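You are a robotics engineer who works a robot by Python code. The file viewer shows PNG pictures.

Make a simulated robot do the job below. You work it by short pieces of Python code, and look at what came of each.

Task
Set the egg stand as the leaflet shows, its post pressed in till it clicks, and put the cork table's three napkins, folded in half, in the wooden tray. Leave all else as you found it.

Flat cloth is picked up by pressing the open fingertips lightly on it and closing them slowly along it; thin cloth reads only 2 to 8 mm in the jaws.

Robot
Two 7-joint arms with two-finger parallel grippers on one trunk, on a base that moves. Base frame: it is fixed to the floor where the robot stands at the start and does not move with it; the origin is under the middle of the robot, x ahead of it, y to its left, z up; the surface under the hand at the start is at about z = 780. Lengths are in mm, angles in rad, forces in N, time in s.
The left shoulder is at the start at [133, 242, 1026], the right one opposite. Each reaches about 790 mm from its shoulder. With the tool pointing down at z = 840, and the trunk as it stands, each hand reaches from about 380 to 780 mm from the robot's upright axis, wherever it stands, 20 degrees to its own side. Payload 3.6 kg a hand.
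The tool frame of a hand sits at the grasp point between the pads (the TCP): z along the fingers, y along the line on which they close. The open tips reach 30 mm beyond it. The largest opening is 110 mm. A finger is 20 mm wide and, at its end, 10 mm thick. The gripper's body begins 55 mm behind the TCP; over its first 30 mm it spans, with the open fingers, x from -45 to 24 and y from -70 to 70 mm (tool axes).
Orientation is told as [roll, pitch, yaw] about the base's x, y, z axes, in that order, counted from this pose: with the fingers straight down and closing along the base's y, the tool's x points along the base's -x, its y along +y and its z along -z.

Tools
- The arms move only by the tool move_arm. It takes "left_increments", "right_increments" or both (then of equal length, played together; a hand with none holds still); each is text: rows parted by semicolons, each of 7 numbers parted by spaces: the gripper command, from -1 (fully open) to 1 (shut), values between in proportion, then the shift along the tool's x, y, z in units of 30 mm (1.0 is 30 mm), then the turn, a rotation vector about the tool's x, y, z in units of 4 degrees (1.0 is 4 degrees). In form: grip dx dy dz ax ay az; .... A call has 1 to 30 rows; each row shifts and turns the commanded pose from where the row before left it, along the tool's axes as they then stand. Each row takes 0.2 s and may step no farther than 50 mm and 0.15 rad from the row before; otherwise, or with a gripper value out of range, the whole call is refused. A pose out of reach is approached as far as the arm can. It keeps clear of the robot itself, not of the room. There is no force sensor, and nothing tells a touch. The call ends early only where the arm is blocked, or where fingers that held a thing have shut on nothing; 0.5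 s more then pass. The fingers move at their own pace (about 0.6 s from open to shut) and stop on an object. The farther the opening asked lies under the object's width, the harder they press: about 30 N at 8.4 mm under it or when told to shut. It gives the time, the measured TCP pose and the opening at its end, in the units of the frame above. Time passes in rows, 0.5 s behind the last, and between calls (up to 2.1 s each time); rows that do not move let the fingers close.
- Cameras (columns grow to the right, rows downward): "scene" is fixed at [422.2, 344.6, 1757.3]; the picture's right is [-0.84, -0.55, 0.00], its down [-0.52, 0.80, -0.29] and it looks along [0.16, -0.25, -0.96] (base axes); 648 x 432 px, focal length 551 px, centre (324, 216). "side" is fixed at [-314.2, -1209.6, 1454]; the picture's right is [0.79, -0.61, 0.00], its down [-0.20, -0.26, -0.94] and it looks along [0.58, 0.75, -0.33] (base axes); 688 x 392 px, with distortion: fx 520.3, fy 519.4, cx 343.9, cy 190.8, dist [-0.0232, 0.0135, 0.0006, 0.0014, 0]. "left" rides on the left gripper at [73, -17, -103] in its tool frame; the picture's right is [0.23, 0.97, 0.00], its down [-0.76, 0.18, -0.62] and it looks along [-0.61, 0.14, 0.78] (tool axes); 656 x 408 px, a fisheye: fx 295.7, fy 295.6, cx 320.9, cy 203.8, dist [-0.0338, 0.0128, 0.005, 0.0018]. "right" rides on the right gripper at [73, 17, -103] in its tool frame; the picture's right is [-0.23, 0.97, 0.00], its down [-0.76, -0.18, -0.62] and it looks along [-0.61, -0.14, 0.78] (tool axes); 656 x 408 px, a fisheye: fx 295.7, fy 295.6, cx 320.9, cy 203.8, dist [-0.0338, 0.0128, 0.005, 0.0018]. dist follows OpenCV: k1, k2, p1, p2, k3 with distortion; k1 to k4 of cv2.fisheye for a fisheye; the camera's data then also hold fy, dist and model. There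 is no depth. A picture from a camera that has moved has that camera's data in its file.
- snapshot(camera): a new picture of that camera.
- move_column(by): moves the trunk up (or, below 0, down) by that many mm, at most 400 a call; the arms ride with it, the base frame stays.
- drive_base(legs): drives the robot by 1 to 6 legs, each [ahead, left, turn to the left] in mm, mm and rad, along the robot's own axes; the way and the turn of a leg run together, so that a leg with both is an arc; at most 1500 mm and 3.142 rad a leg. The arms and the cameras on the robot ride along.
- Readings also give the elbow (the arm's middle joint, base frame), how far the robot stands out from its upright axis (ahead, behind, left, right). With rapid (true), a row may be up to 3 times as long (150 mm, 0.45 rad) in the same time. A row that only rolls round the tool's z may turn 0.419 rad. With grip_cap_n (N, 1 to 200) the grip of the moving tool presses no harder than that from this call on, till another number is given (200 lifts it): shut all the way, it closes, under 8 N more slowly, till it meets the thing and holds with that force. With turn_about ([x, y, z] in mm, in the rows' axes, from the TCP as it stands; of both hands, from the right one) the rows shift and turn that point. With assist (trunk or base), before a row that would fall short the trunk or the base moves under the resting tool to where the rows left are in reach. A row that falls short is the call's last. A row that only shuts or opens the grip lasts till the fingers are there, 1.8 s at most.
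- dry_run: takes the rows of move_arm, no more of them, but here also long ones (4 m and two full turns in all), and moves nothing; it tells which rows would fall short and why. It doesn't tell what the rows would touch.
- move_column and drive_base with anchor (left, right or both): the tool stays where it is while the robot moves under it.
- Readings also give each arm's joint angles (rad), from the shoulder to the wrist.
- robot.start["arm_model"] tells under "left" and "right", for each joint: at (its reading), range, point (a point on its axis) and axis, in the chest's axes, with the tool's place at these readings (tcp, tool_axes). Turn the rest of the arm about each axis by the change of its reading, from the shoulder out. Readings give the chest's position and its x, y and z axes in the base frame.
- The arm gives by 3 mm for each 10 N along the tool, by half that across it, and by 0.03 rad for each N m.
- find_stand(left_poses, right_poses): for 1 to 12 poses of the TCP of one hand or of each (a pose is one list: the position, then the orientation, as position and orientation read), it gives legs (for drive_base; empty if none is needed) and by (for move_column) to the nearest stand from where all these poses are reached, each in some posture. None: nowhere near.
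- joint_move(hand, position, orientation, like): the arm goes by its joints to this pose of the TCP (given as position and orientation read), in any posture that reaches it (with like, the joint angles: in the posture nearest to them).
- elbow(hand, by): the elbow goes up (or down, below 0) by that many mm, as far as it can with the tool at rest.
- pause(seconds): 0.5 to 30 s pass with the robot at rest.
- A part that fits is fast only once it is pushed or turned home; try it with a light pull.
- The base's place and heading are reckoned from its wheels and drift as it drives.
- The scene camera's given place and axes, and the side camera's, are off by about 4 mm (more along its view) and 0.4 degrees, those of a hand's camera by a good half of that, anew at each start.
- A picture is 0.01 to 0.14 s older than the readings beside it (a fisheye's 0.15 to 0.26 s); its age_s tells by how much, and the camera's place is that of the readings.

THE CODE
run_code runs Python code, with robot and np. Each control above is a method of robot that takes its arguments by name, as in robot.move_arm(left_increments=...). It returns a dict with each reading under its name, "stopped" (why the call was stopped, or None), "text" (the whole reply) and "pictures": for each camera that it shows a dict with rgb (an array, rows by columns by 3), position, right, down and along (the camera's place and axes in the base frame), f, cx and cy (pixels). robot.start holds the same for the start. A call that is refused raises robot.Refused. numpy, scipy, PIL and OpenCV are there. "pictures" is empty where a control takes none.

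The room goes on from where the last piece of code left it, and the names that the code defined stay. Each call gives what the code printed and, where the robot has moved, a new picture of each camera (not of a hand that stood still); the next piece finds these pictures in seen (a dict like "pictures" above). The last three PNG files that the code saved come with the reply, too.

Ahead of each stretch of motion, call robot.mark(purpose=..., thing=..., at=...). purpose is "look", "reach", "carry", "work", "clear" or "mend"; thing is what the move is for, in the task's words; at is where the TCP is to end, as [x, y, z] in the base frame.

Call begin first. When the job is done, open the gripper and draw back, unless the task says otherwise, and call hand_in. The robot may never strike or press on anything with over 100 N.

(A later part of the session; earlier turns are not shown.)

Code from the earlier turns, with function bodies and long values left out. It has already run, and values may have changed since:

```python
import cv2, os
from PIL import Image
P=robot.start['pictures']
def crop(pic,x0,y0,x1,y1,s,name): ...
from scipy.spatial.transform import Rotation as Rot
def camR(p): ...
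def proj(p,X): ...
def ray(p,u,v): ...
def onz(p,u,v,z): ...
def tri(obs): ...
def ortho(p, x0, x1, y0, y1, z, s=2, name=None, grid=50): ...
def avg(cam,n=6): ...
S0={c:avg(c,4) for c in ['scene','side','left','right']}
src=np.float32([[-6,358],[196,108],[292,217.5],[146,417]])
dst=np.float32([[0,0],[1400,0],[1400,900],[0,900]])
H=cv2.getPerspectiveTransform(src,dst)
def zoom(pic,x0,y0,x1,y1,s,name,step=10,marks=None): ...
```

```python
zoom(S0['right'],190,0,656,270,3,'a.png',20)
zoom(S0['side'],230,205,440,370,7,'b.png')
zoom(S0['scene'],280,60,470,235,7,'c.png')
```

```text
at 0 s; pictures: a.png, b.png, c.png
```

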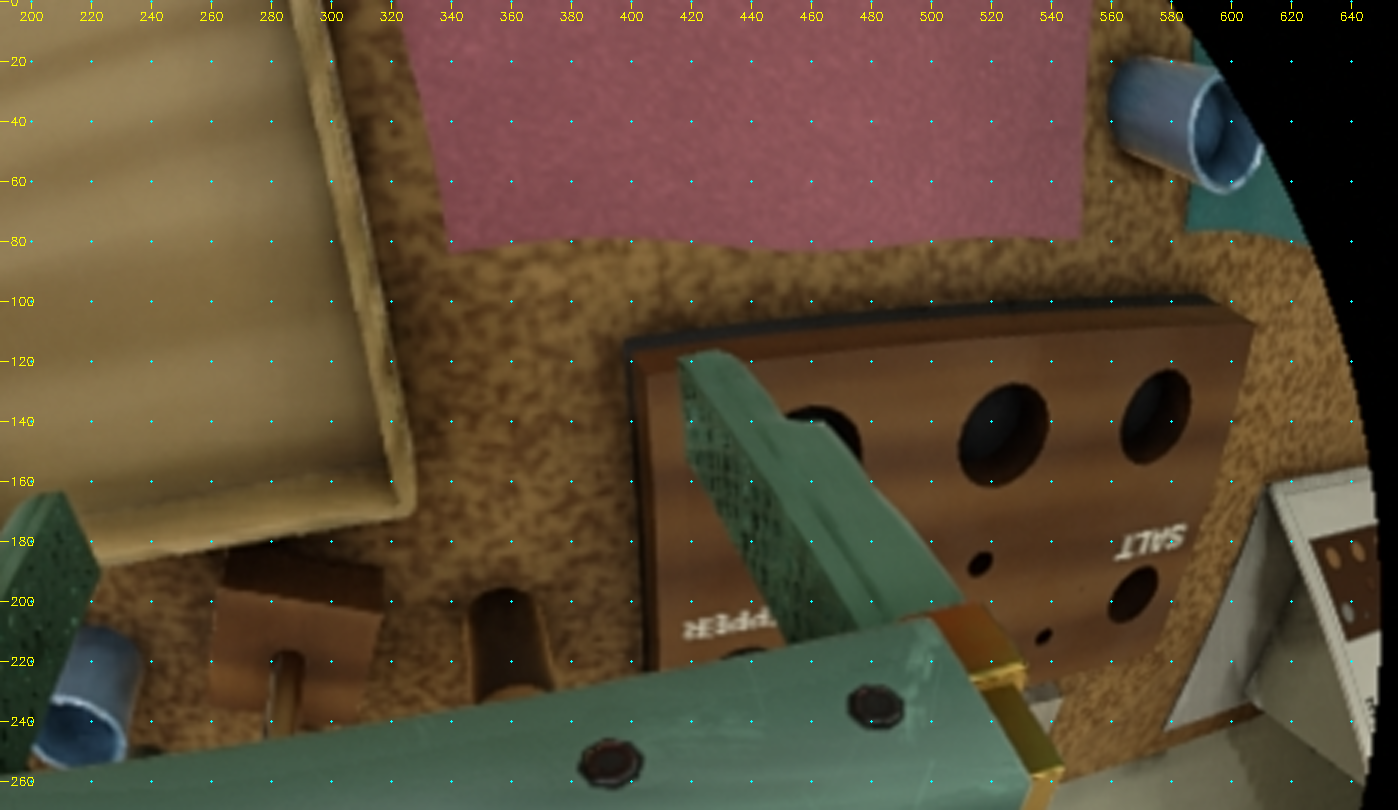

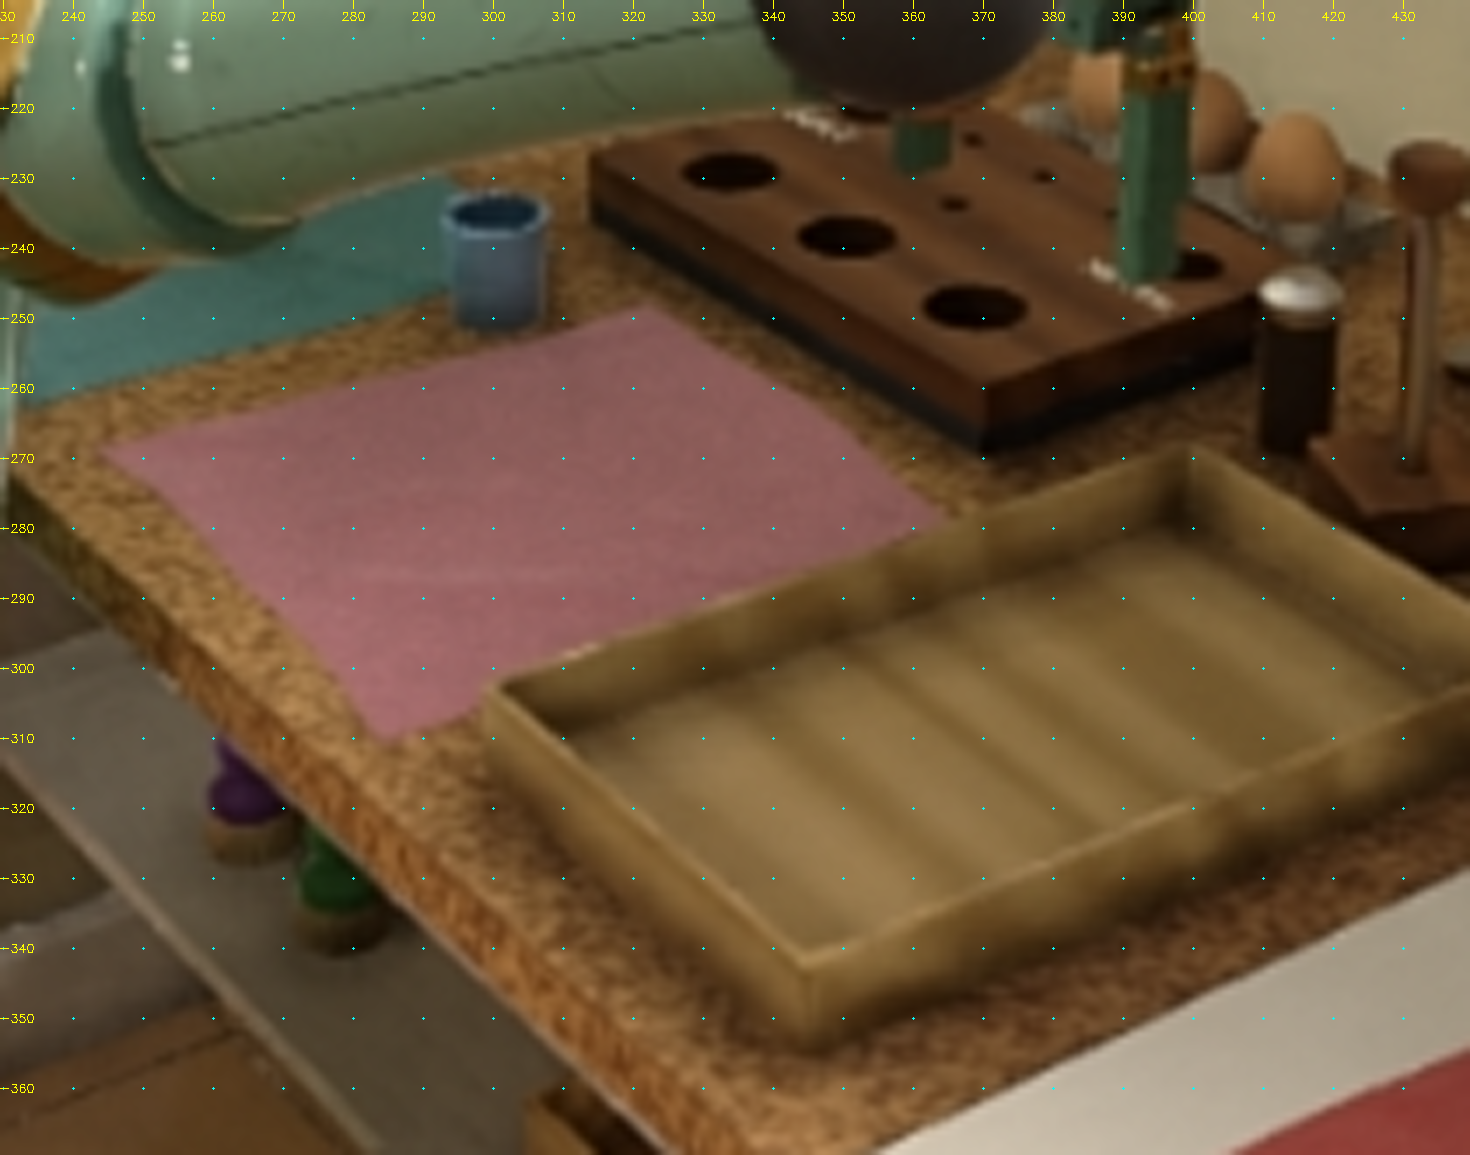

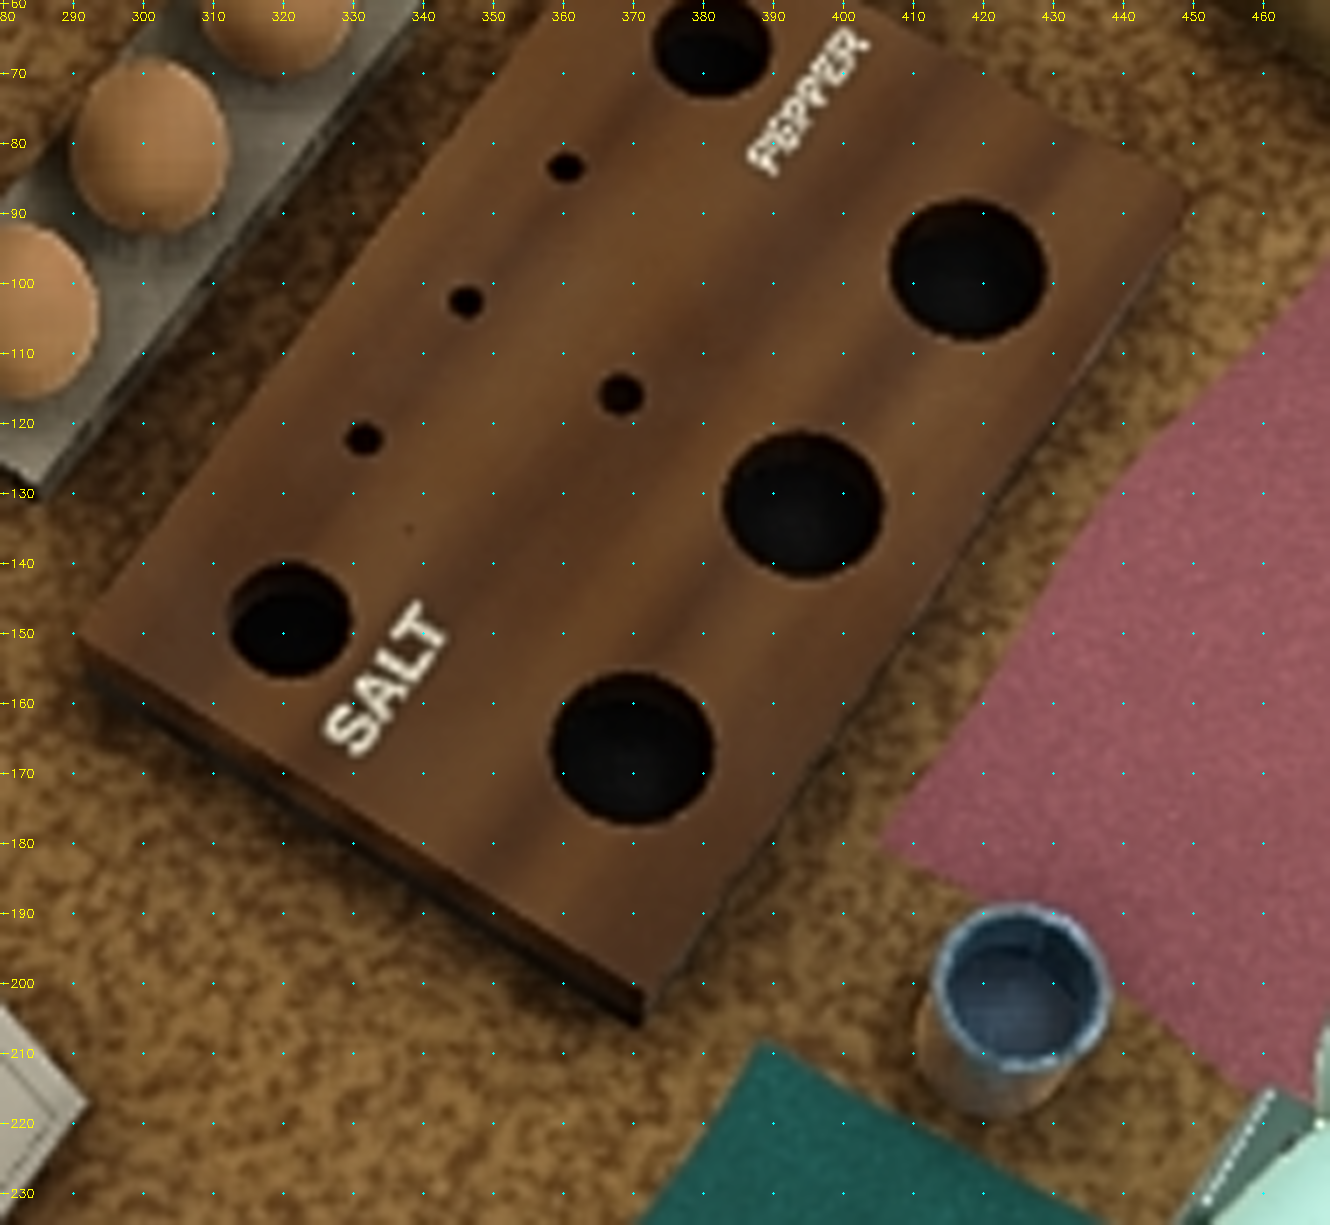

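```python
sc,sd,rt,lf=S0['scene'],S0['side'],S0['right'],S0['left']
np.set_printoptions(precision=1,suppress=True,linewidth=150)
T={
'cupL':[(sc,369.8,166.5),(sd,333.8,229),(rt,574.8,138.2)],
'cupM':[(sc,394.3,131.6),(sd,350.5,238.3),(rt,524,144.5)],
'cupR':[(sc,417.8,98),(sd,368.8,248.3)],
'post':[(sc,368.2,115.8),(sd,365.8,233.7),(rt,516.3,187.5)],
'spL':[(sc,331.5,122.3),(sd,368.3,224.3),(rt,537.5,211.8)],
'spM':[(sc,346.1,102.7),(sd,378.5,229.7)],
'salt':[(sc,321,148),(rt,567.3,197.6)],
'pepTop':[(sc,418.5,27.5),(sd,415.3,244.5)],
'postfoot':[(sc,444,15.5),(sd,431,271.3),(rt,285.3,220.5)],
'cup1rim':[(sc,425.4,200.5),(sd,300.5,234.8),(rt,598.8,43)],
'cup2rim':[(sd,460.3,279),(rt,215.5,244.5)],
'eggR':[(sc,319,58),(sd,414.5,229.5)],
'pinkFL':[(sc,406,180),(sd,322.5,248),(rt,550,79)],
'pinkFR':[(sc,477,87),(rt,339,84)],
'pinkNR':[(sc,585.5,160),(sd,284,311)],
'trayFL':[(sc,454,52),(sd,399.5,268),(rt,327.5,171.5)],
'trayNL':[(sc,593,133),(sd,299,302.5)],
'trayNR':[(sc,638.5,61),(sd,344.5,343)],
'bowl1':[(sc,379.5,18),(sd,441,255)],
'bowl2':[(sc,394.5,5.5),(sd,450.3,261.3)],
'h1':[(sc,367.5,8.5),(sd,450,253.7)],
}
for k,v in T.items(): print(k,*tri(v))
for k,(u,v,z) in {'knob':(434,227,930),'cup3':(498.3,266.3,830),'cup2':(460.3,279,830),'saltTop':(480,263.5,850),'bowl3':(461,268.5,800),'h1e':(469.5,248.5,800),'h2e':(480,254.5,800),'h3e':(491,261.5,800)}.items(): print(k,onz(sd,u,v,z))
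```

```text
cupL [561.4 -25.1 812.6] [0.6, 3.0, 2.7]
cupM [ 559.5 -110.6  812.8] [0.9, 3.0, 2.7]
cupR [ 557.6 -194.1  814.3] [1.4, 1.4]
post [ 618.  -111.6  813.1] [0.9, 3.2, 2.7]
spL [669.3 -62.2 813.8] [0.5, 3.1, 3.1]
spM [ 667.3 -110.7  813.9] [1.6, 1.6]
salt [658.9  -8.  811.9] [1.0, 1.0]
pepTop [ 627.9 -306.7  848.4] [1.8, 1.8]
postfoot [ 606.7 -390.5  808.4] [2.9, 3.4, 3.0]
cup1rim [442.2 -19.6 823. ] [0.5, 2.7, 2.6]
cup2rim [ 609.3 -481.8  825.2] [1.3, 1.3]
eggR [ 766.3 -167.4  808.1] [1.9, 1.9]
pinkFL [496.2 -53.2 778.2] [1.2, 1.4, 2.3]
pinkFR [ 477.8 -303.6  776. ] [0.7, 0.7]
pinkNR [ 226.  -275.9  777.4] [1.1, 1.1]
trayFL [ 551.1 -328.9  809.3] [2.7, 2.3, 4.5]
trayNL [ 245.  -312.7  811.3] [0.5, 0.5]
trayNR [ 234.8 -501.5  812.5] [2.3, 2.3]
bowl1 [ 718.8 -321.3  794.8] [1.7, 1.7]
bowl2 [ 708.9 -364.3  795.2] [1.3, 1.3]
h1 [ 751.2 -327.9  792.6] [3.0, 3.0]
knob [ 610.5 -383.5  930. ]
cup3 [ 729.1 -503.7  830. ]
cup2 [ 600.1 -488.2  830. ]
saltTop [ 671.8 -488.8  850. ]
bowl3 [ 690.  -416.7  800. ]
h1e [ 805.1 -350.2  800. ]
h2e [ 797.7 -393.8  800. ]
h3e [ 786.9 -439.9  800. ]
at 0 s; pictures: none, as the robot has not moved
```

```python
R0=np.diag([-1.,1,-1])
def RofO(o): return Rot.from_euler('xyz',o).as_matrix()@R0
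def OofR(R): return Rot.from_matrix(R@R0).as_euler('xyz')
def Rd(yaw=0,pitch=0,roll=0): return RofO(np.radians([roll,pitch,yaw]))
ST=dict(robot.start); LOG=[]
G={'left':110.,'right':110.}
def upd(r):
    global ST
    ST.update({k:v for k,v in r.items() if k!='pictures'}); return r
def pose(h): return np.array(ST[h+'_position'],float),RofO(ST[h+'_orientation'])
def gcmd(w): return float(np.clip(1-2*w/110,-1,1))
def path(p0,R0_,w0,wps,v=40,wv=0.13,blend=25,ease=True):
    """wps: list of dict(p,R,w,v). returns list of (p,R,w) per row"""
    Ps=[np.array(p0,float)];Rs=[R0_];Ws=[w0];Vs=[]
    for q in wps:
        Ps.append(np.array(q.get('p',Ps[-1]),float));Rs.append(q.get('R',Rs[-1]));Ws.append(q.get('w',Ws[-1]));Vs.append(q.get('v',v))
    dur=[]
    for i in range(len(Vs)):
        a=np.linalg.norm(Rot.from_matrix(Rs[i].T@Rs[i+1]).as_rotvec())
        dur.append(max(np.linalg.norm(Ps[i+1]-Ps[i])/Vs[i],a/wv,wps[i].get('n',0.01)))
    Tn=np.r_[0,np.cumsum(dur)]
    def at(t):
        t=min(max(t,0),Tn[-1]); i=min(np.searchsorted(Tn,t,'right')-1,len(dur)-1); s=(t-Tn[i])/dur[i]
        R=Rs[i]@Rot.from_rotvec(s*Rot.from_matrix(Rs[i].T@Rs[i+1]).as_rotvec()).as_matrix()
        return Ps[i]+s*(Ps[i+1]-Ps[i]),R,Ws[i]+s*(Ws[i+1]-Ws[i])
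    hw=0.6 if ease else 0.0
    n=int(np.ceil(Tn[-1]+2*hw)); out=[]
    for k in range(1,n+1):
        tc=k/n*(Tn[-1]+2*hw)-hw
        sm=[at(tc+d) for d in np.linspace(-hw,hw,9)]
        out.append((np.mean([s[0] for s in sm],0),Rot.from_matrix([s[1] for s in sm]).mean().as_matrix(),sm[4][2]))
    return out
def rows(p,R,pts):
    L=[]
    for q,Q,w in pts:
        d=R.T@(q-p)/30; a=np.degrees(Rot.from_matrix(R.T@Q).as_rotvec())/4
        L.append(' '.join('%.4f'%x for x in [gcmd(w),*d,*a])); p,R=q,Q
    return L
def show(r,hs=('right',)):
    for h in hs:
        print('t',r['time_s'],h,r[h+'_position'],np.degrees(r[h+'_orientation']).round(1),'w',r[h+'_width'],'q',r[h+'_joint angles'],'elb',r[h+'_elbow'])
    if r.get('stopped'): print('STOPPED',r['stopped'])
def go(h,wps,dry=False,start=None,**kw):
    pk={k:kw.pop(k) for k in ['v','wv','blend','ease'] if k in kw}
    p,R=pose(h) if start is None else start
    pts=path(p,R,G[h],wps,**pk); L=rows(p,R,pts)
    if dry:
        r=robot.dry_run(**{h+'_increments':';'.join(L[:30])}); print(len(L),r['text']); return r
    for i in range(0,len(L),30):
        r=upd(robot.move_arm(**{h+'_increments':';'.join(L[i:i+30])},**kw))
        if r.get('stopped'): break
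    G[h]=pts[-1][2]; show(r,(h,)); LOG.append((h,pts[-1],dict(ST))); return r
def grip(h,w,n=1,**kw):
    r=upd(robot.move_arm(**{h+'_increments':';'.join(['%.4f 0 0 0 0 0 0'%gcmd(w)]*n)},**kw)); G[h]=w; show(r,(h,)); return r
def mark(pu,th,at): robot.mark(purpose=pu,thing=th,at=[round(float(x),1) for x in at])
def fs(right=None,left=None):
    kw={}
    if right: kw['right_poses']=[[*map(float,p),*map(float,OofR(R))] for p,R in right]
    if left: kw['left_poses']=[[*map(float,p),*map(float,OofR(R))] for p,R in left]
    r=robot.find_stand(**kw); print(r['text']); return r
Rv=Rd()
r=fs([((607,-390,1000),Rv),((618,-111,1000),Rv),((618,-111,930),Rv),((609,-482,830),Rv),((442,-20,830),Rv),((561,-25,850),Rv)])
r=fs([((607,-390,1000),Rv),((618,-111,1000),Rv),((738,-497,830),Rv),((738,-497,920),Rv),((442,-20,830),Rv),((561,-25,850),Rv),((768,-47,830),Rv),((768,-47,930),Rv)])
print(r.keys())
r=go('right',[dict(p=(480,-330,1000)),dict(p=(607,-390,1000)),dict(p=(607,-390,940))],dry=True)
print(r.keys())
```

```text
legs: [[0.0, -75.0, 0.0], [0.0, 0.0, 0.262]]
by: 0.0
legs: [[75.0, -225.0, 0.0], [0.0, 0.0, 1.047]]
by: 100.0
dict_keys(['stopped', 'text', 'legs', 'by', 'pictures'])
8 every row is in reach
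dict_keys(['stopped', 'text', 'every row is in reach', 'pictures'])
at 0 s; pictures: scene, side
```

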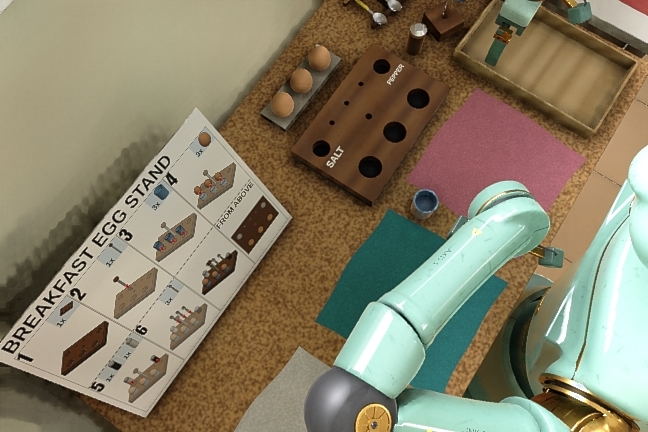

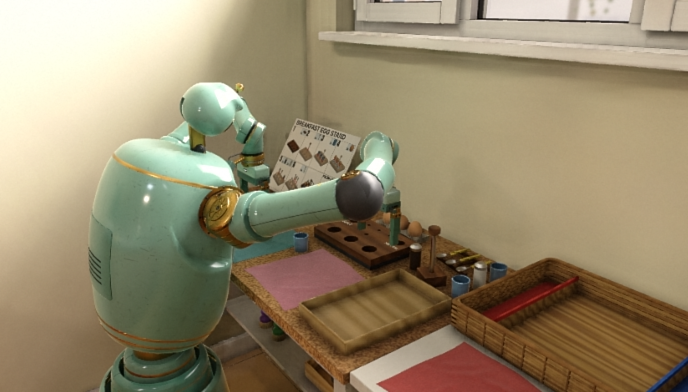

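```python
from scipy.optimize import least_squares
AM=robot.start['arm_model']
def fk(h,q,ch=None):
    m=AM[h]; pts=np.array(m['point'],float); ax=np.array(m['axis'],float); ax/=np.linalg.norm(ax,axis=1)[:,None]
    R=np.eye(3); t=np.zeros(3); J=[]; A=[]
    for i in range(7):
        J.append(R@pts[i]+t); A.append(R@ax[i])
        Ri=Rot.from_rotvec(ax[i]*(q[i]-m['at'][i])).as_matrix()
        t=t+R@(pts[i]-Ri@pts[i]); R=R@Ri
    p=R@np.array(m['tcp'])+t; Rt=R@np.array(m['tool_axes']).T
    cp,ca=ch if ch is not None else (np.array(ST['chest position']),np.array(ST['chest axes']).T)
    return cp+ca@p,ca@Rt,np.array(J)@ca.T+cp,np.array(A)@ca.T
for h in ['left','right']:
    p,R,J,A=fk(h,ST[h+'_joint angles']); print(p,OofR(R).round(3)*1000);print(J)
def ik(h,p,R,q0,ch=None,wq=0.5):
    rg=np.array(AM[h]['range']); q0=np.clip(np.array(q0,float),rg[:,0]+.031,rg[:,1]-.031)
    def f(q):
        a,b,_,_=fk(h,q,ch); return np.r_[a-p,200*Rot.from_matrix(b@R.T).as_rotvec(),wq*(q-q0)]
    s=least_squares(f,q0,bounds=(rg[:,0]+.03,rg[:,1]-.03),max_nfev=60); return s.x,np.linalg.norm(s.fun[:6])
def dry(h,wps):
    p,R=pose(h); L=rows(p,R,[(np.array(a,float),b,110) for a,b in wps]); r=robot.dry_run(**{h+'_increments':';'.join(L)}); print(h,[tuple(a) for a,b in wps][-1],r['text']); return r
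for p in [(618,-111,1000),(618,-111,930),(609,-482,830),(738,-497,830),(678,-484,850),(766,-167,830),(561,-25,860),(655,-215,860),(659,-8,860)]:
    dry('right',[((500,-322,1000),Rv),(p,Rv)])
for p in [(442,-20,830),(561,-25,860),(768,-47,830),(659,-8,860)]:
    dry('left',[(p,Rv)])
zoom(S0['side'],60,130,360,392,4,'a.png',20)
zoom(S0['scene'],420,220,648,432,5,'b.png',20)
```

```text
[340.4  72.8 944. ] [ 3. -2.  9.]
[[ 133.4  173.8 1026.4]
 [ 133.4  241.8 1026.4]
 [ 204.7  283.6 1070.3]
 [ 383.   355.2 1178. ]
 [ 385.9  258.7 1173.1]
 [ 340.1   72.3 1134. ]
 [ 340.2   72.5 1079. ]]
[ 472.5 -321.8  953.1] [ 2. -8. -2.]
[[ 133.4 -173.6 1026.3]
 [ 133.4 -241.6 1026.3]
 [ 161.3 -325.9 1056.1]
 [ 252.9 -512.  1130.2]
 [ 336.  -464.  1141.4]
 [ 471.  -322.2 1143.1]
 [ 471.4 -322.  1088.1]]
right (618, -111, 1000) every row is in reach
right (618, -111, 930) every row is in reach
right (609, -482, 830) every row is in reach
right (738, -497, 830) right hand would fall short: row 2 (row 2: the arm is stretched; short by 63.0 mm and 0.0 rad; no clear posture reaches the last pose from here; it does with the base 100.0 mm ahead and 0.0 to the left and the trunk moved by -150.0; with assist the robot looks for a place from which the rows are in reach)
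right (678, -484, 850) every row is in reach
right (766, -167, 830) right hand would fall short: row 2 (row 2: the arm is stretched; short by 42.0 mm and 0.0 rad; the last pose is in reach with the trunk moved by -100.0 mm; with assist the robot looks for a place from which the rows are in reach)
right (561, -25, 860) every row is in reach
right (655, -215, 860) every row is in reach
right (659, -8, 860) every row is in reach
left (442, -20, 830) every row is in reach
left (561, -25, 860) every row is in reach
left (768, -47, 830) left hand would fall short: row 1 (row 1: the arm is stretched; short by 99.0 mm and 0.0 rad; no clear posture reaches the last pose from here; it does with the base 71.0 mm ahead and -71.0 to the left and the trunk moved by -150.0; with assist the robot looks for a place from which the rows are in reach)
left (659, -8, 860) every row is in reach
at 0 s; pictures: scene, side, a.png, b.png
```

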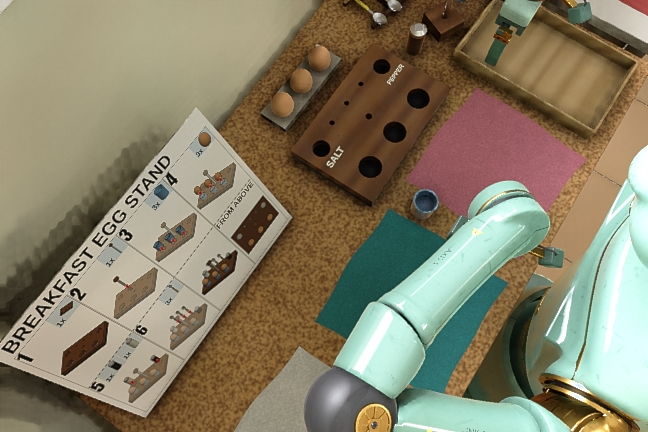

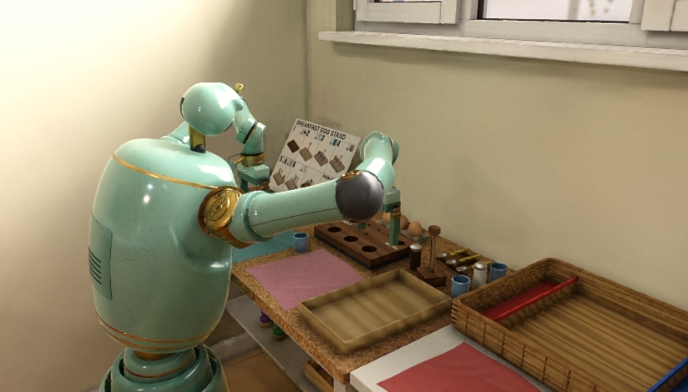

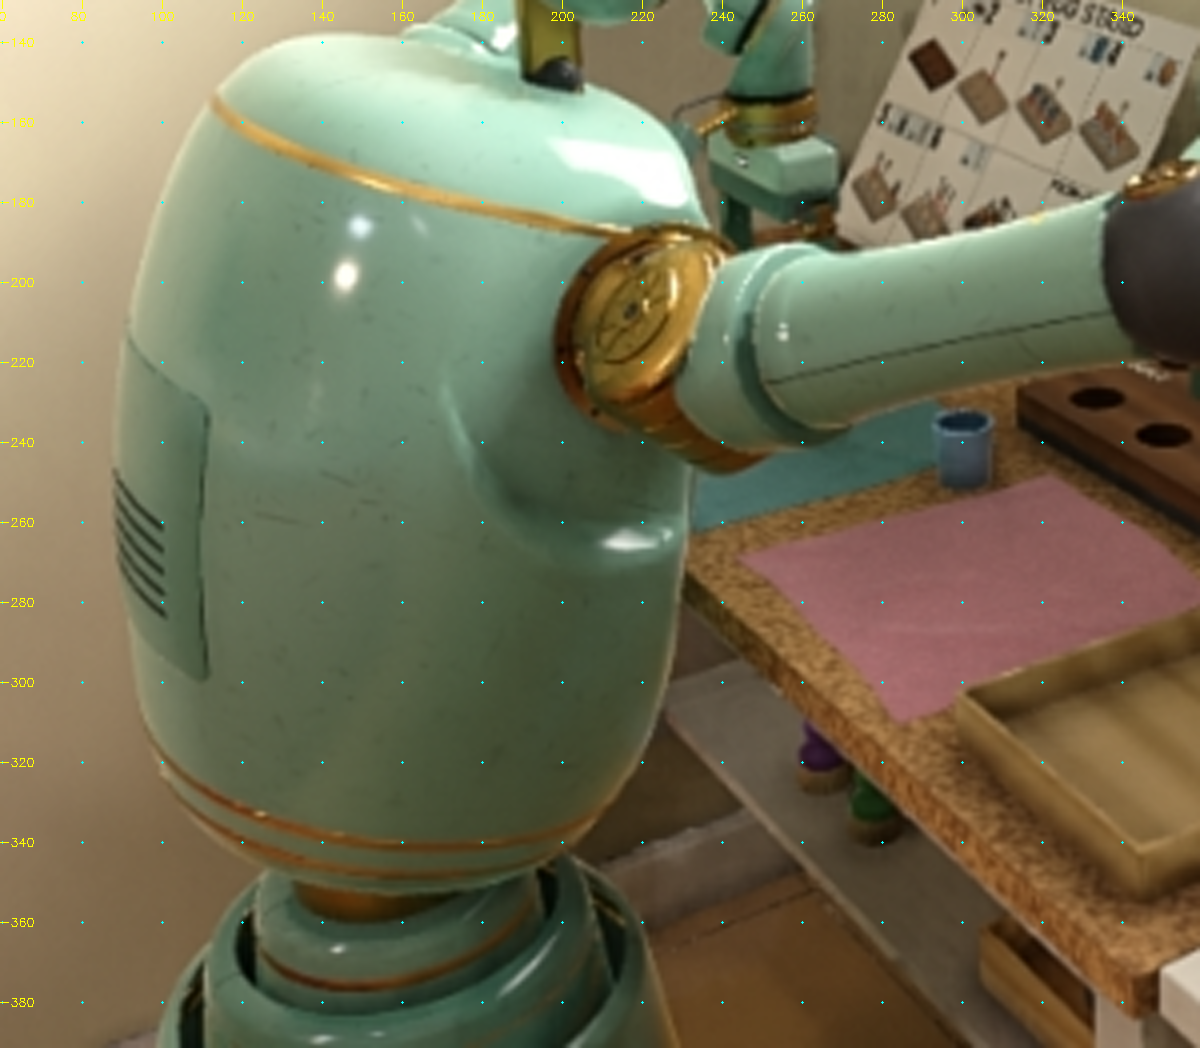

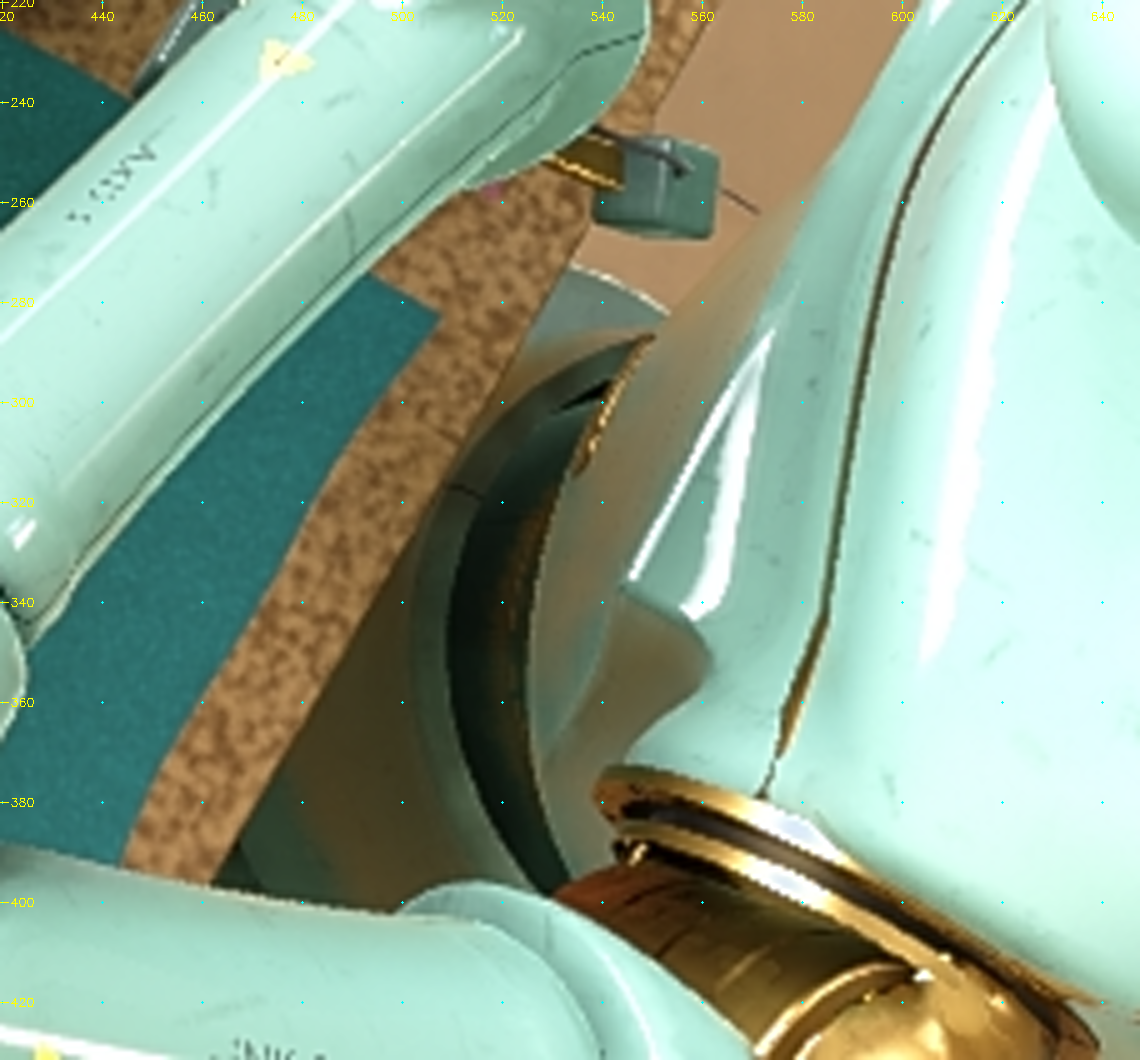

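```python
CP0=np.array(robot.start['chest position']);CA0=np.array(robot.start['chest axes']).T
def Rz(d): return Rot.from_euler('z',d,degrees=True).as_matrix()
def chest(x,y,phi,dz=0): return (Rz(phi)@CP0+[x,y,dz],Rz(phi)@CA0)
def Rt(yaw,tilt): return Rd(yaw,-tilt)   # tilt>0: fingers lean away from the camera side
print(Rt(0,45).round(2)*100)
def tcp(pinch,R,d=22): return np.array(pinch,float)-R[:,2]*d
rng=np.random.default_rng(0)
def bestik(h,p,R,ch,n=6,q0=None):
    best=None
    for k in range(n):
        q=np.array(q0 if q0 is not None else robot.start[h+'_joint angles'],float)
        if k: q=q+rng.normal(0,.5,7); q[6]=rng.uniform(-3,3)
        s,e=ik(h,p,R,q,ch,0.05)
        if best is None or e<best[1]: best=(s,e)
        if e<.3: break
    return best
tests={'post':((607,-390,930),Rv),'postup':((618,-111,990),Rv),'cup1':((442,-20,830),Rt(30,0)),'cup3':((738,-497,830),Rv),'eggL':((768,-47,830),Rv),'eggLup':((768,-47,930),Rv),
'sp3':(tcp((745,-425,793),Rt(169,-45)),Rt(169,-45))}
for y in (-62,-160):
    for yaw in (110,135,150): tests['ins%d_%d'%(y,yaw)]=(tcp((668,y,865),Rt(yaw,45)),Rt(yaw,45))
for st in [(0,-120,30),(0,-170,35),(0,-200,45)]:
    ch=chest(*st); print(st)
    for k,(p,R) in tests.items():
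        q,e=bestik('right',np.array(p,float),R,ch); print('  ',k,round(e,1),np.round(q*100)/100*10,fk('right',q,ch)[2][3])
```

```text
[[-71.   0.  71.]
 [  0. 100.   0.]
 [-71.   0. -71.]]
(0, -120, 30)
   post 0.0 [ 25.7  17.2 -18.6  18.7  26.4 -25.8  17.5] [ 384.7 -537.9 1008.4]
   postup 0.0 [ 27.2   8.5 -22.3  17.1  26.6 -18.5  17.8] [ 488.5 -369.8 1178.2]
   cup1 0.0 [ 23.4   6.  -20.8  22.3  21.1 -13.8  18.9] [ 532.  -272.3 1129.5]
   cup3 0.0 [ 24.1  14.2 -22.5  10.1  22.8 -17.7   6.3] [ 449.6 -491.3 1045.2]
   eggL 0.0 [ 20.8   4.8 -21.1   8.2  25.  -16.4  12.6] [ 545.  -225.9 1065.6]
   eggLup 0.0 [ 22.2   4.5 -20.6   7.3  26.3 -19.1  13.5] [ 536.  -219.7 1107. ]
   sp3 0.0 [ 22.6  18.  -21.4  19.1  10.2 -11.3 -16.9] [ 357.7 -549.6  994.7]
   ins-62_110 0.0 [ 20.9  10.8 -18.9  14.6  27.9 -13.   -9.1] [ 514.6 -404.6 1050.1]
   ins-62_135 0.0 [ 16.5   8.3 -11.3  10.7  28.3 -21.4  -7.8] [ 538.4 -333.   981.8]
   ins-62_150 18.6 [ 15.6   6.6  -8.3   9.4  28.3 -25.7  -6.7] [ 541.4 -288.7  960. ]
   ins-160_110 0.0 [ 20.4  13.  -18.   14.7  28.3 -15.2  -9.4] [ 478.8 -460.7 1036.2]
   ins-160_135 12.4 [ 13.6   9.8  -6.9  12.1  28.3 -24.   -6.4] [ 511.2 -392.   949.7]
   ins-160_150 0.0 [ 22.8   7.8 -25.4   9.3 -26.9 -21.4 -15.1] [ 535.3 -328.9 1092.7]
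(0, -170, 35)
   post 0.0 [ 24.5  17.7 -17.2  19.6  26.9 -26.1  18.8] [ 404.6 -561.8 1004.8]
   postup 0.0 [ 27.3   8.5 -22.5  17.   26.6 -18.4  18.5] [ 506.9 -378.3 1179.6]
   cup1 0.0 [ 23.3   5.8 -20.8  21.6  21.3 -13.8  19.3] [ 543.1 -268.4 1128.7]
   cup3 0.0 [ 25.9  15.7 -22.8  11.8  21.8 -18.8   8.2] [ 450.5 -530.4 1025.6]
   eggL 0.0 [ 20.9   5.1 -21.2   8.1  25.1 -16.4  13.1] [ 553.8 -236.3 1065.5]
   eggLup 0.0 [ 22.3   4.7 -21.1   7.2  26.6 -19.   13.8] [ 543.8 -229.7 1108.8]
   sp3 0.0 [ 22.7  18.7 -21.3  20.   10.  -12.4 -15.8] [ 374.4 -575.2  986.6]
   ins-62_110 0.0 [ 20.9  11.2 -18.8  15.   27.3 -12.4  -8.6] [ 532.1 -421.2 1048.5]
   ins-62_135 0.0 [ 17.    9.  -12.5  11.1  28.3 -19.9  -8.4] [ 553.1 -353.9  993.4]
   ins-62_150 11.8 [ 15.4   6.8  -7.9   9.3  28.3 -25.7  -6.2] [ 553.5 -298.   957.9]
   ins-160_110 0.0 [ 21.8  13.5 -19.5  15.4  28.  -14.1  -9.2] [ 495.5 -482.6 1042.1]
   ins-160_135 5.0 [ 13.   10.1  -6.2  12.4  28.3 -23.8  -5.9] [ 527.2 -408.3  945.7]
   ins-160_150 30.9 [ 14.3  10.   -8.2  12.1  28.3 -24.   -7.9] [ 536.  -395.8  961.2]
(0, -200, 45)
   post 0.0 [ 21.2  20.1 -13.9  20.1  26.9 -25.7  18.3] [ 400.1 -558.7 1008.1]
   postup 0.0 [ 28.7  10.7 -23.3  18.   26.5 -19.8  20. ] [ 529.7 -385.4 1154.1]
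   cup1 0.0 [ 23.8   7.7 -21.5  22.5  21.1 -14.   20.1] [ 562.  -261.3 1125.5]
   cup3 0.0 [ 25.5  18.6 -19.7  12.4  20.8 -21.6   9.4] [ 452.5 -523.2  979.6]
   eggL 0.0 [ 21.8   7.8 -21.9  10.2  24.5 -15.9  13.8] [ 573.6 -253.7 1076.9]
   eggLup 0.0 [ 23.6   7.3 -22.3   9.5  26.2 -18.4  14.5] [ 562.4 -250.7 1122.1]
   sp3 0.0 [ 22.6  21.5 -20.3  20.4  10.1 -12.9 -16.8] [ 364.3 -566.5  961.5]
   ins-62_110 0.0 [ 22.1  13.7 -19.8  16.   26.8 -12.4  -8.1] [ 539.1 -427.8 1042.6]
   ins-62_135 0.0 [ 16.2  11.6 -12.   12.5  28.3 -19.2  -8.4] [ 563.8 -366.2  995.8]
   ins-62_150 13.2 [ 14.    9.4  -6.9  11.2  28.3 -24.5  -6.3] [ 566.8 -316.5  951.7]
   ins-160_110 0.0 [ 26.7  16.3 -23.4  16.3  27.  -15.1  -8. ] [ 497.2 -486.7 1013.2]
   ins-160_135 6.6 [  9.2  12.1  -2.6  13.6  28.3 -23.   -6.1] [ 532.4 -419.1  946. ]
   ins-160_150 31.8 [ 11.4  12.3  -5.6  13.3  28.3 -23.2  -8.1] [ 542.8 -407.4  963.4]
at 0 s; pictures: none, as the robot has not moved
```

```python
def leg(dx,dy,dphi):
    th=ST['robot x, y, heading'][2]; d=Rz(-np.degrees(th))[:2,:2]@[dx,dy]
    if abs(dphi)<1e-4: return [float(d[0]),float(d[1]),0.]
    M=np.array([[np.sin(dphi),-(1-np.cos(dphi))],[1-np.cos(dphi),np.sin(dphi)]])/dphi
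    a=np.linalg.solve(M,d); return [float(a[0]),float(a[1]),float(dphi)]
lg=leg(-3,-145,np.radians(33)); print(lg)
mark('reach','egg stand post',Rz(33)@pose('right')[0]+[-3,-145,0])
r=upd(robot.drive_base(legs=[lg])); print(r['text'])
```

```text
[-44.67360809418487, -140.10533946425588, 0.5759586531581288]
time_s: 2.1
left_position: [241.8, 103.8, 943.4]
left_orientation: [0.003, 0.0, 0.592]
left_width: 109.9
left_joint angles: [2.447, 0.463, -1.637, 2.342, 2.553, -1.642, 2.314]
left_elbow: [122.2, 362.8, 1178.0]
right_position: [569.6, -152.8, 953.0]
right_orientation: [0.001, -0.009, 0.581]
right_width: 109.9
right_joint angles: [2.712, 1.121, -2.159, 2.032, 2.55, -1.913, 1.429]
right_elbow: [490.1, -433.1, 1129.9]
trunk travel left (down, up): [-146.0, 617.0]
robot x, y, heading: [-0.6, -144.1, 0.587]
stands out: [520.0, 310.0, 420.0, 580.0]
chest position: [93.3, -81.2, 1032.3]
chest axes: [[0.7916, 0.5215, -0.3184], [-0.5501, 0.8351, 0.0002], [0.266, 0.175, 0.9479]]
at 2 s; pictures: scene, right, left, side
```

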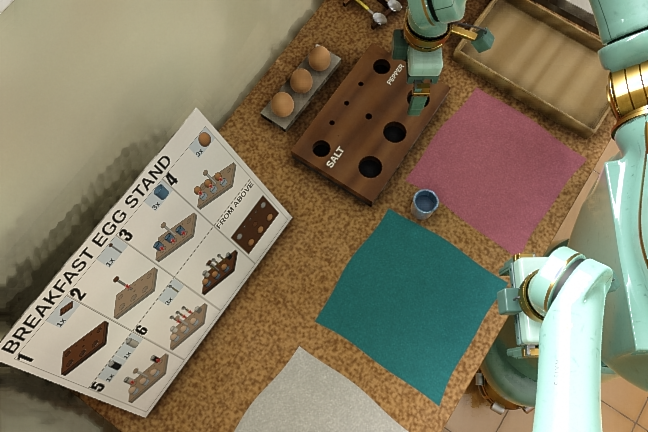

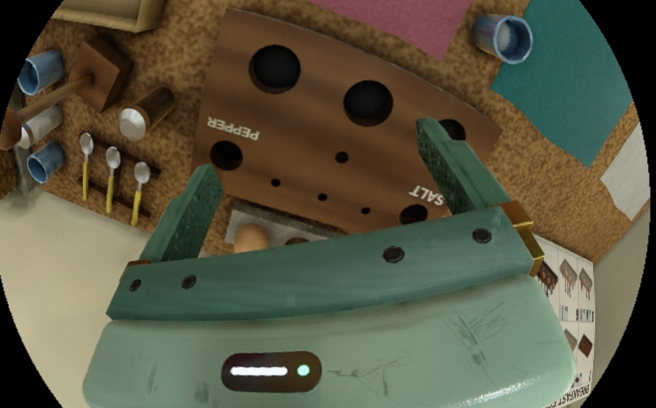

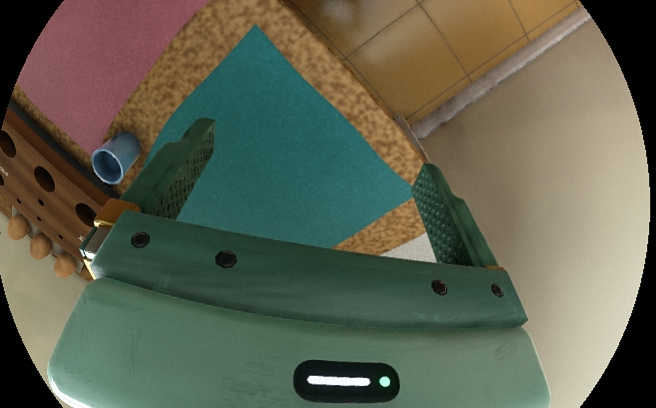

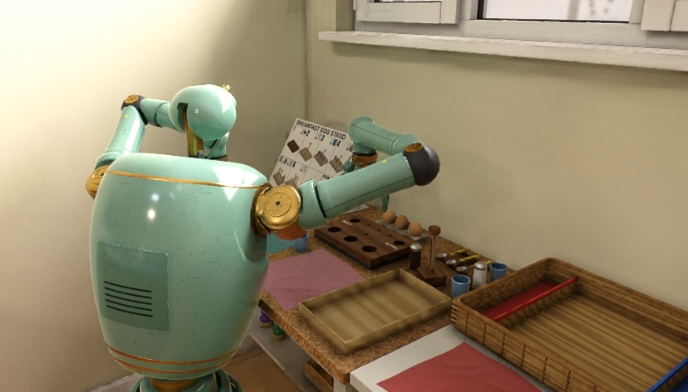

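```python
def snap(cam,n=3):
    q=avg(cam,n)
    if cam in('left','right'): q['tcp']=pose(cam)
    return q
S1={c:snap(c,4) for c in ['scene','side','left','right']}
zoom(S1['right'],0,10,240,240,6,'a.png',10)
ortho(S1['right'],400,900,-600,100,812,2,'b.png')
ortho(S1['scene'],200,900,-560,620,778,1.2,'c.png');
print(S1['right']['position'],S1['scene']['position'])
```

```text
[ 497.2 -178.2 1054.8] [ 422.2  344.6 1757.3]
at 2 s; pictures: a.png, b.png, c.png
```

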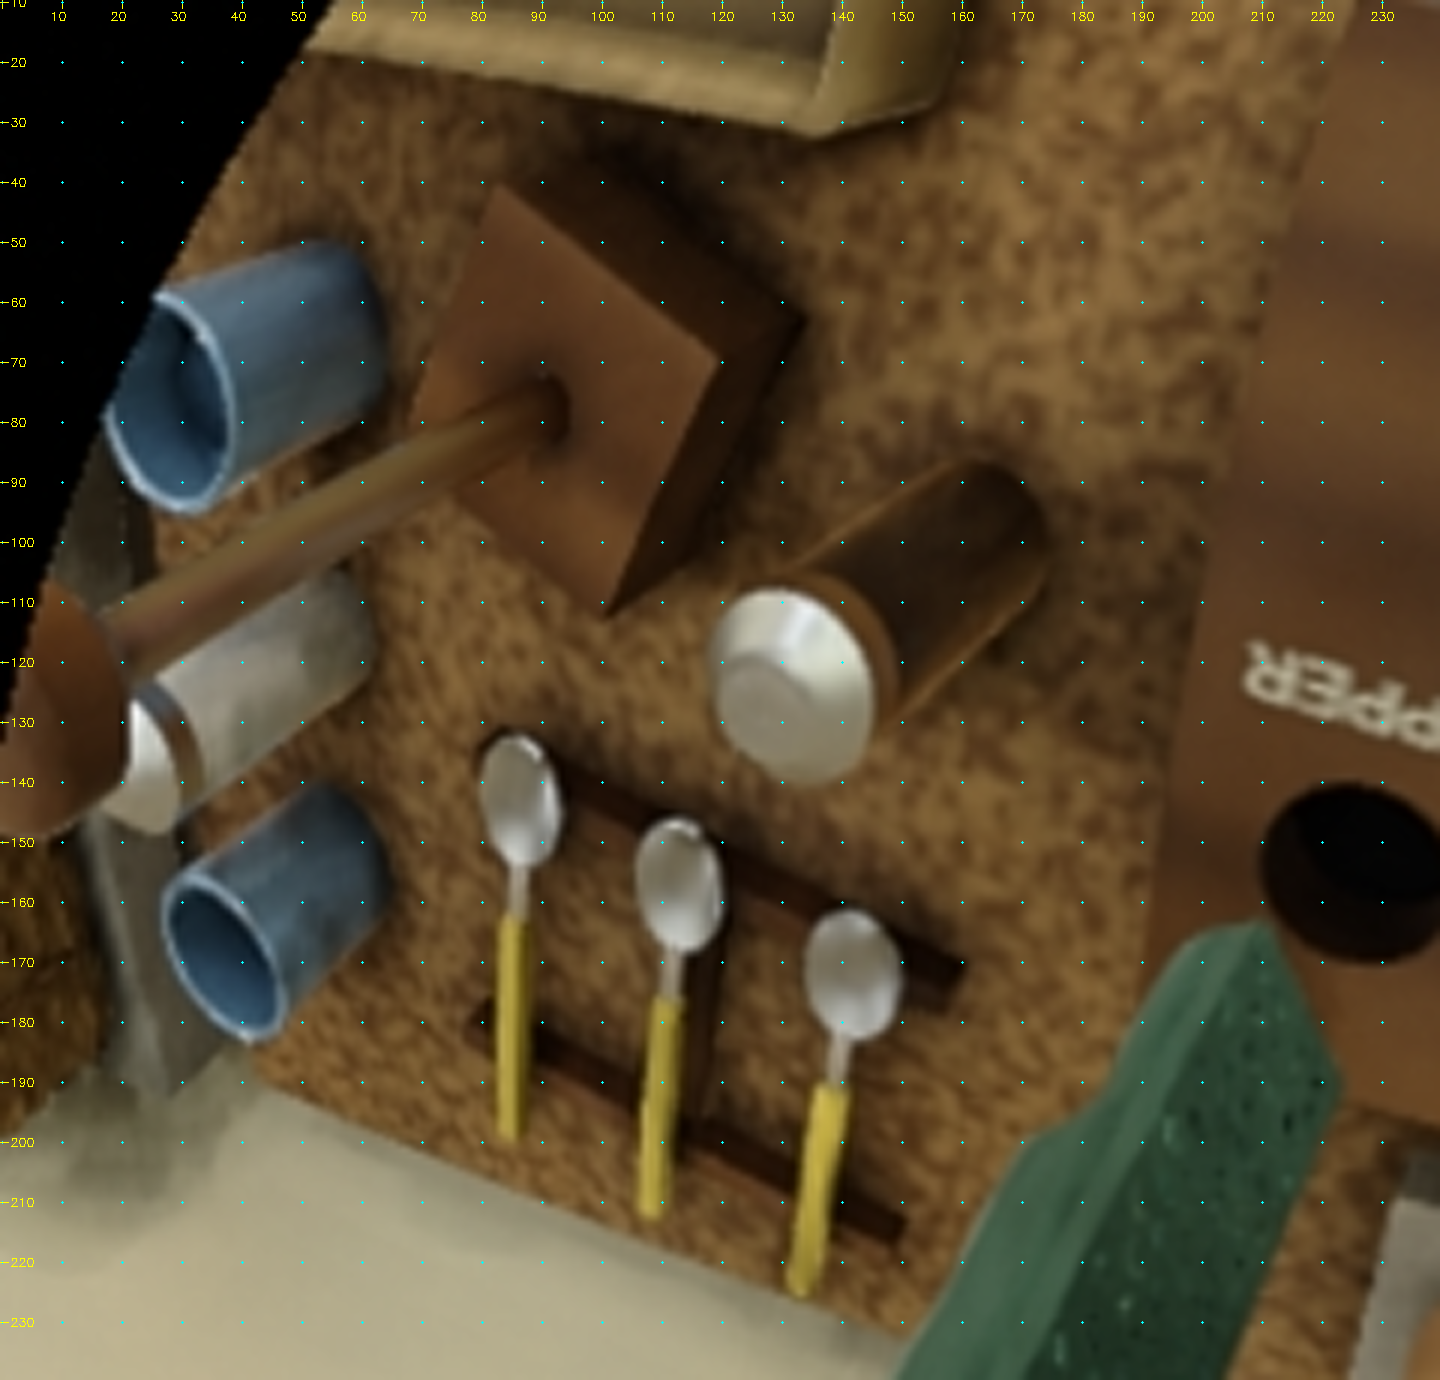

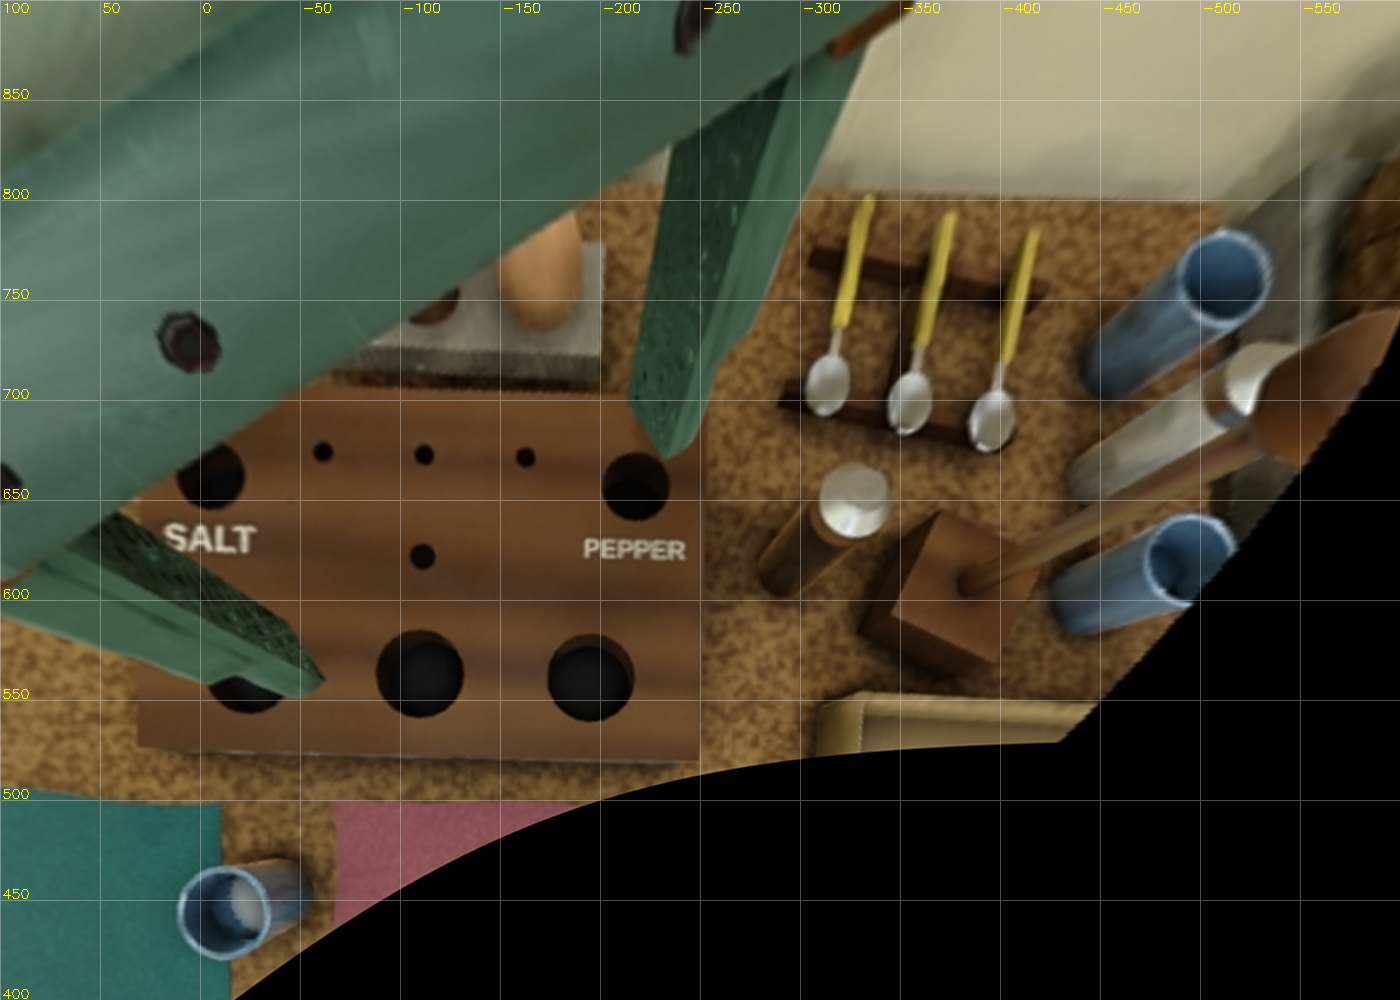

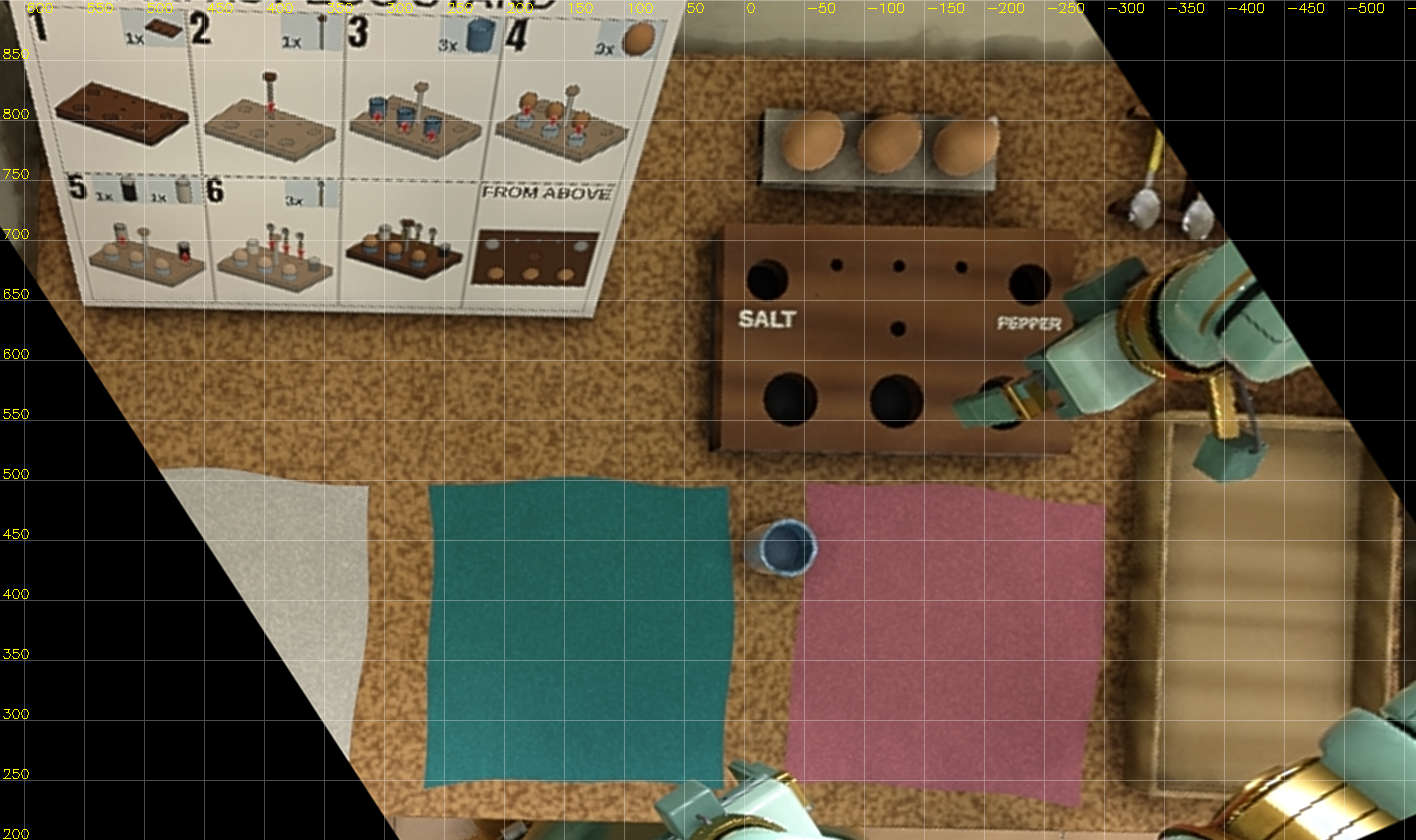

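```python
mark('reach','egg stand post',(607,-389,985))
r=go('right',[dict(p=(585,-260,985),R=Rd(27),w=85),dict(p=(607,-389,985),R=Rd(20),w=70)])
S2={c:snap(c,3) for c in ['scene','side','right']}
zoom(S2['right'],160,0,500,270,4,'a.png',20)
zoom(S2['side'],380,170,530,315,8,'b.png')
```

```text
t 3.6 right [591.3, -292.7, 984.2] [ 0.1  0.  25.1] w 80.0 q [2.859, 1.51, -2.072, 1.974, 2.871, -2.592, 1.7] elb [442.0, -511.1, 1056.0]
at 4 s; pictures: scene, right, side, a.png, b.png
```

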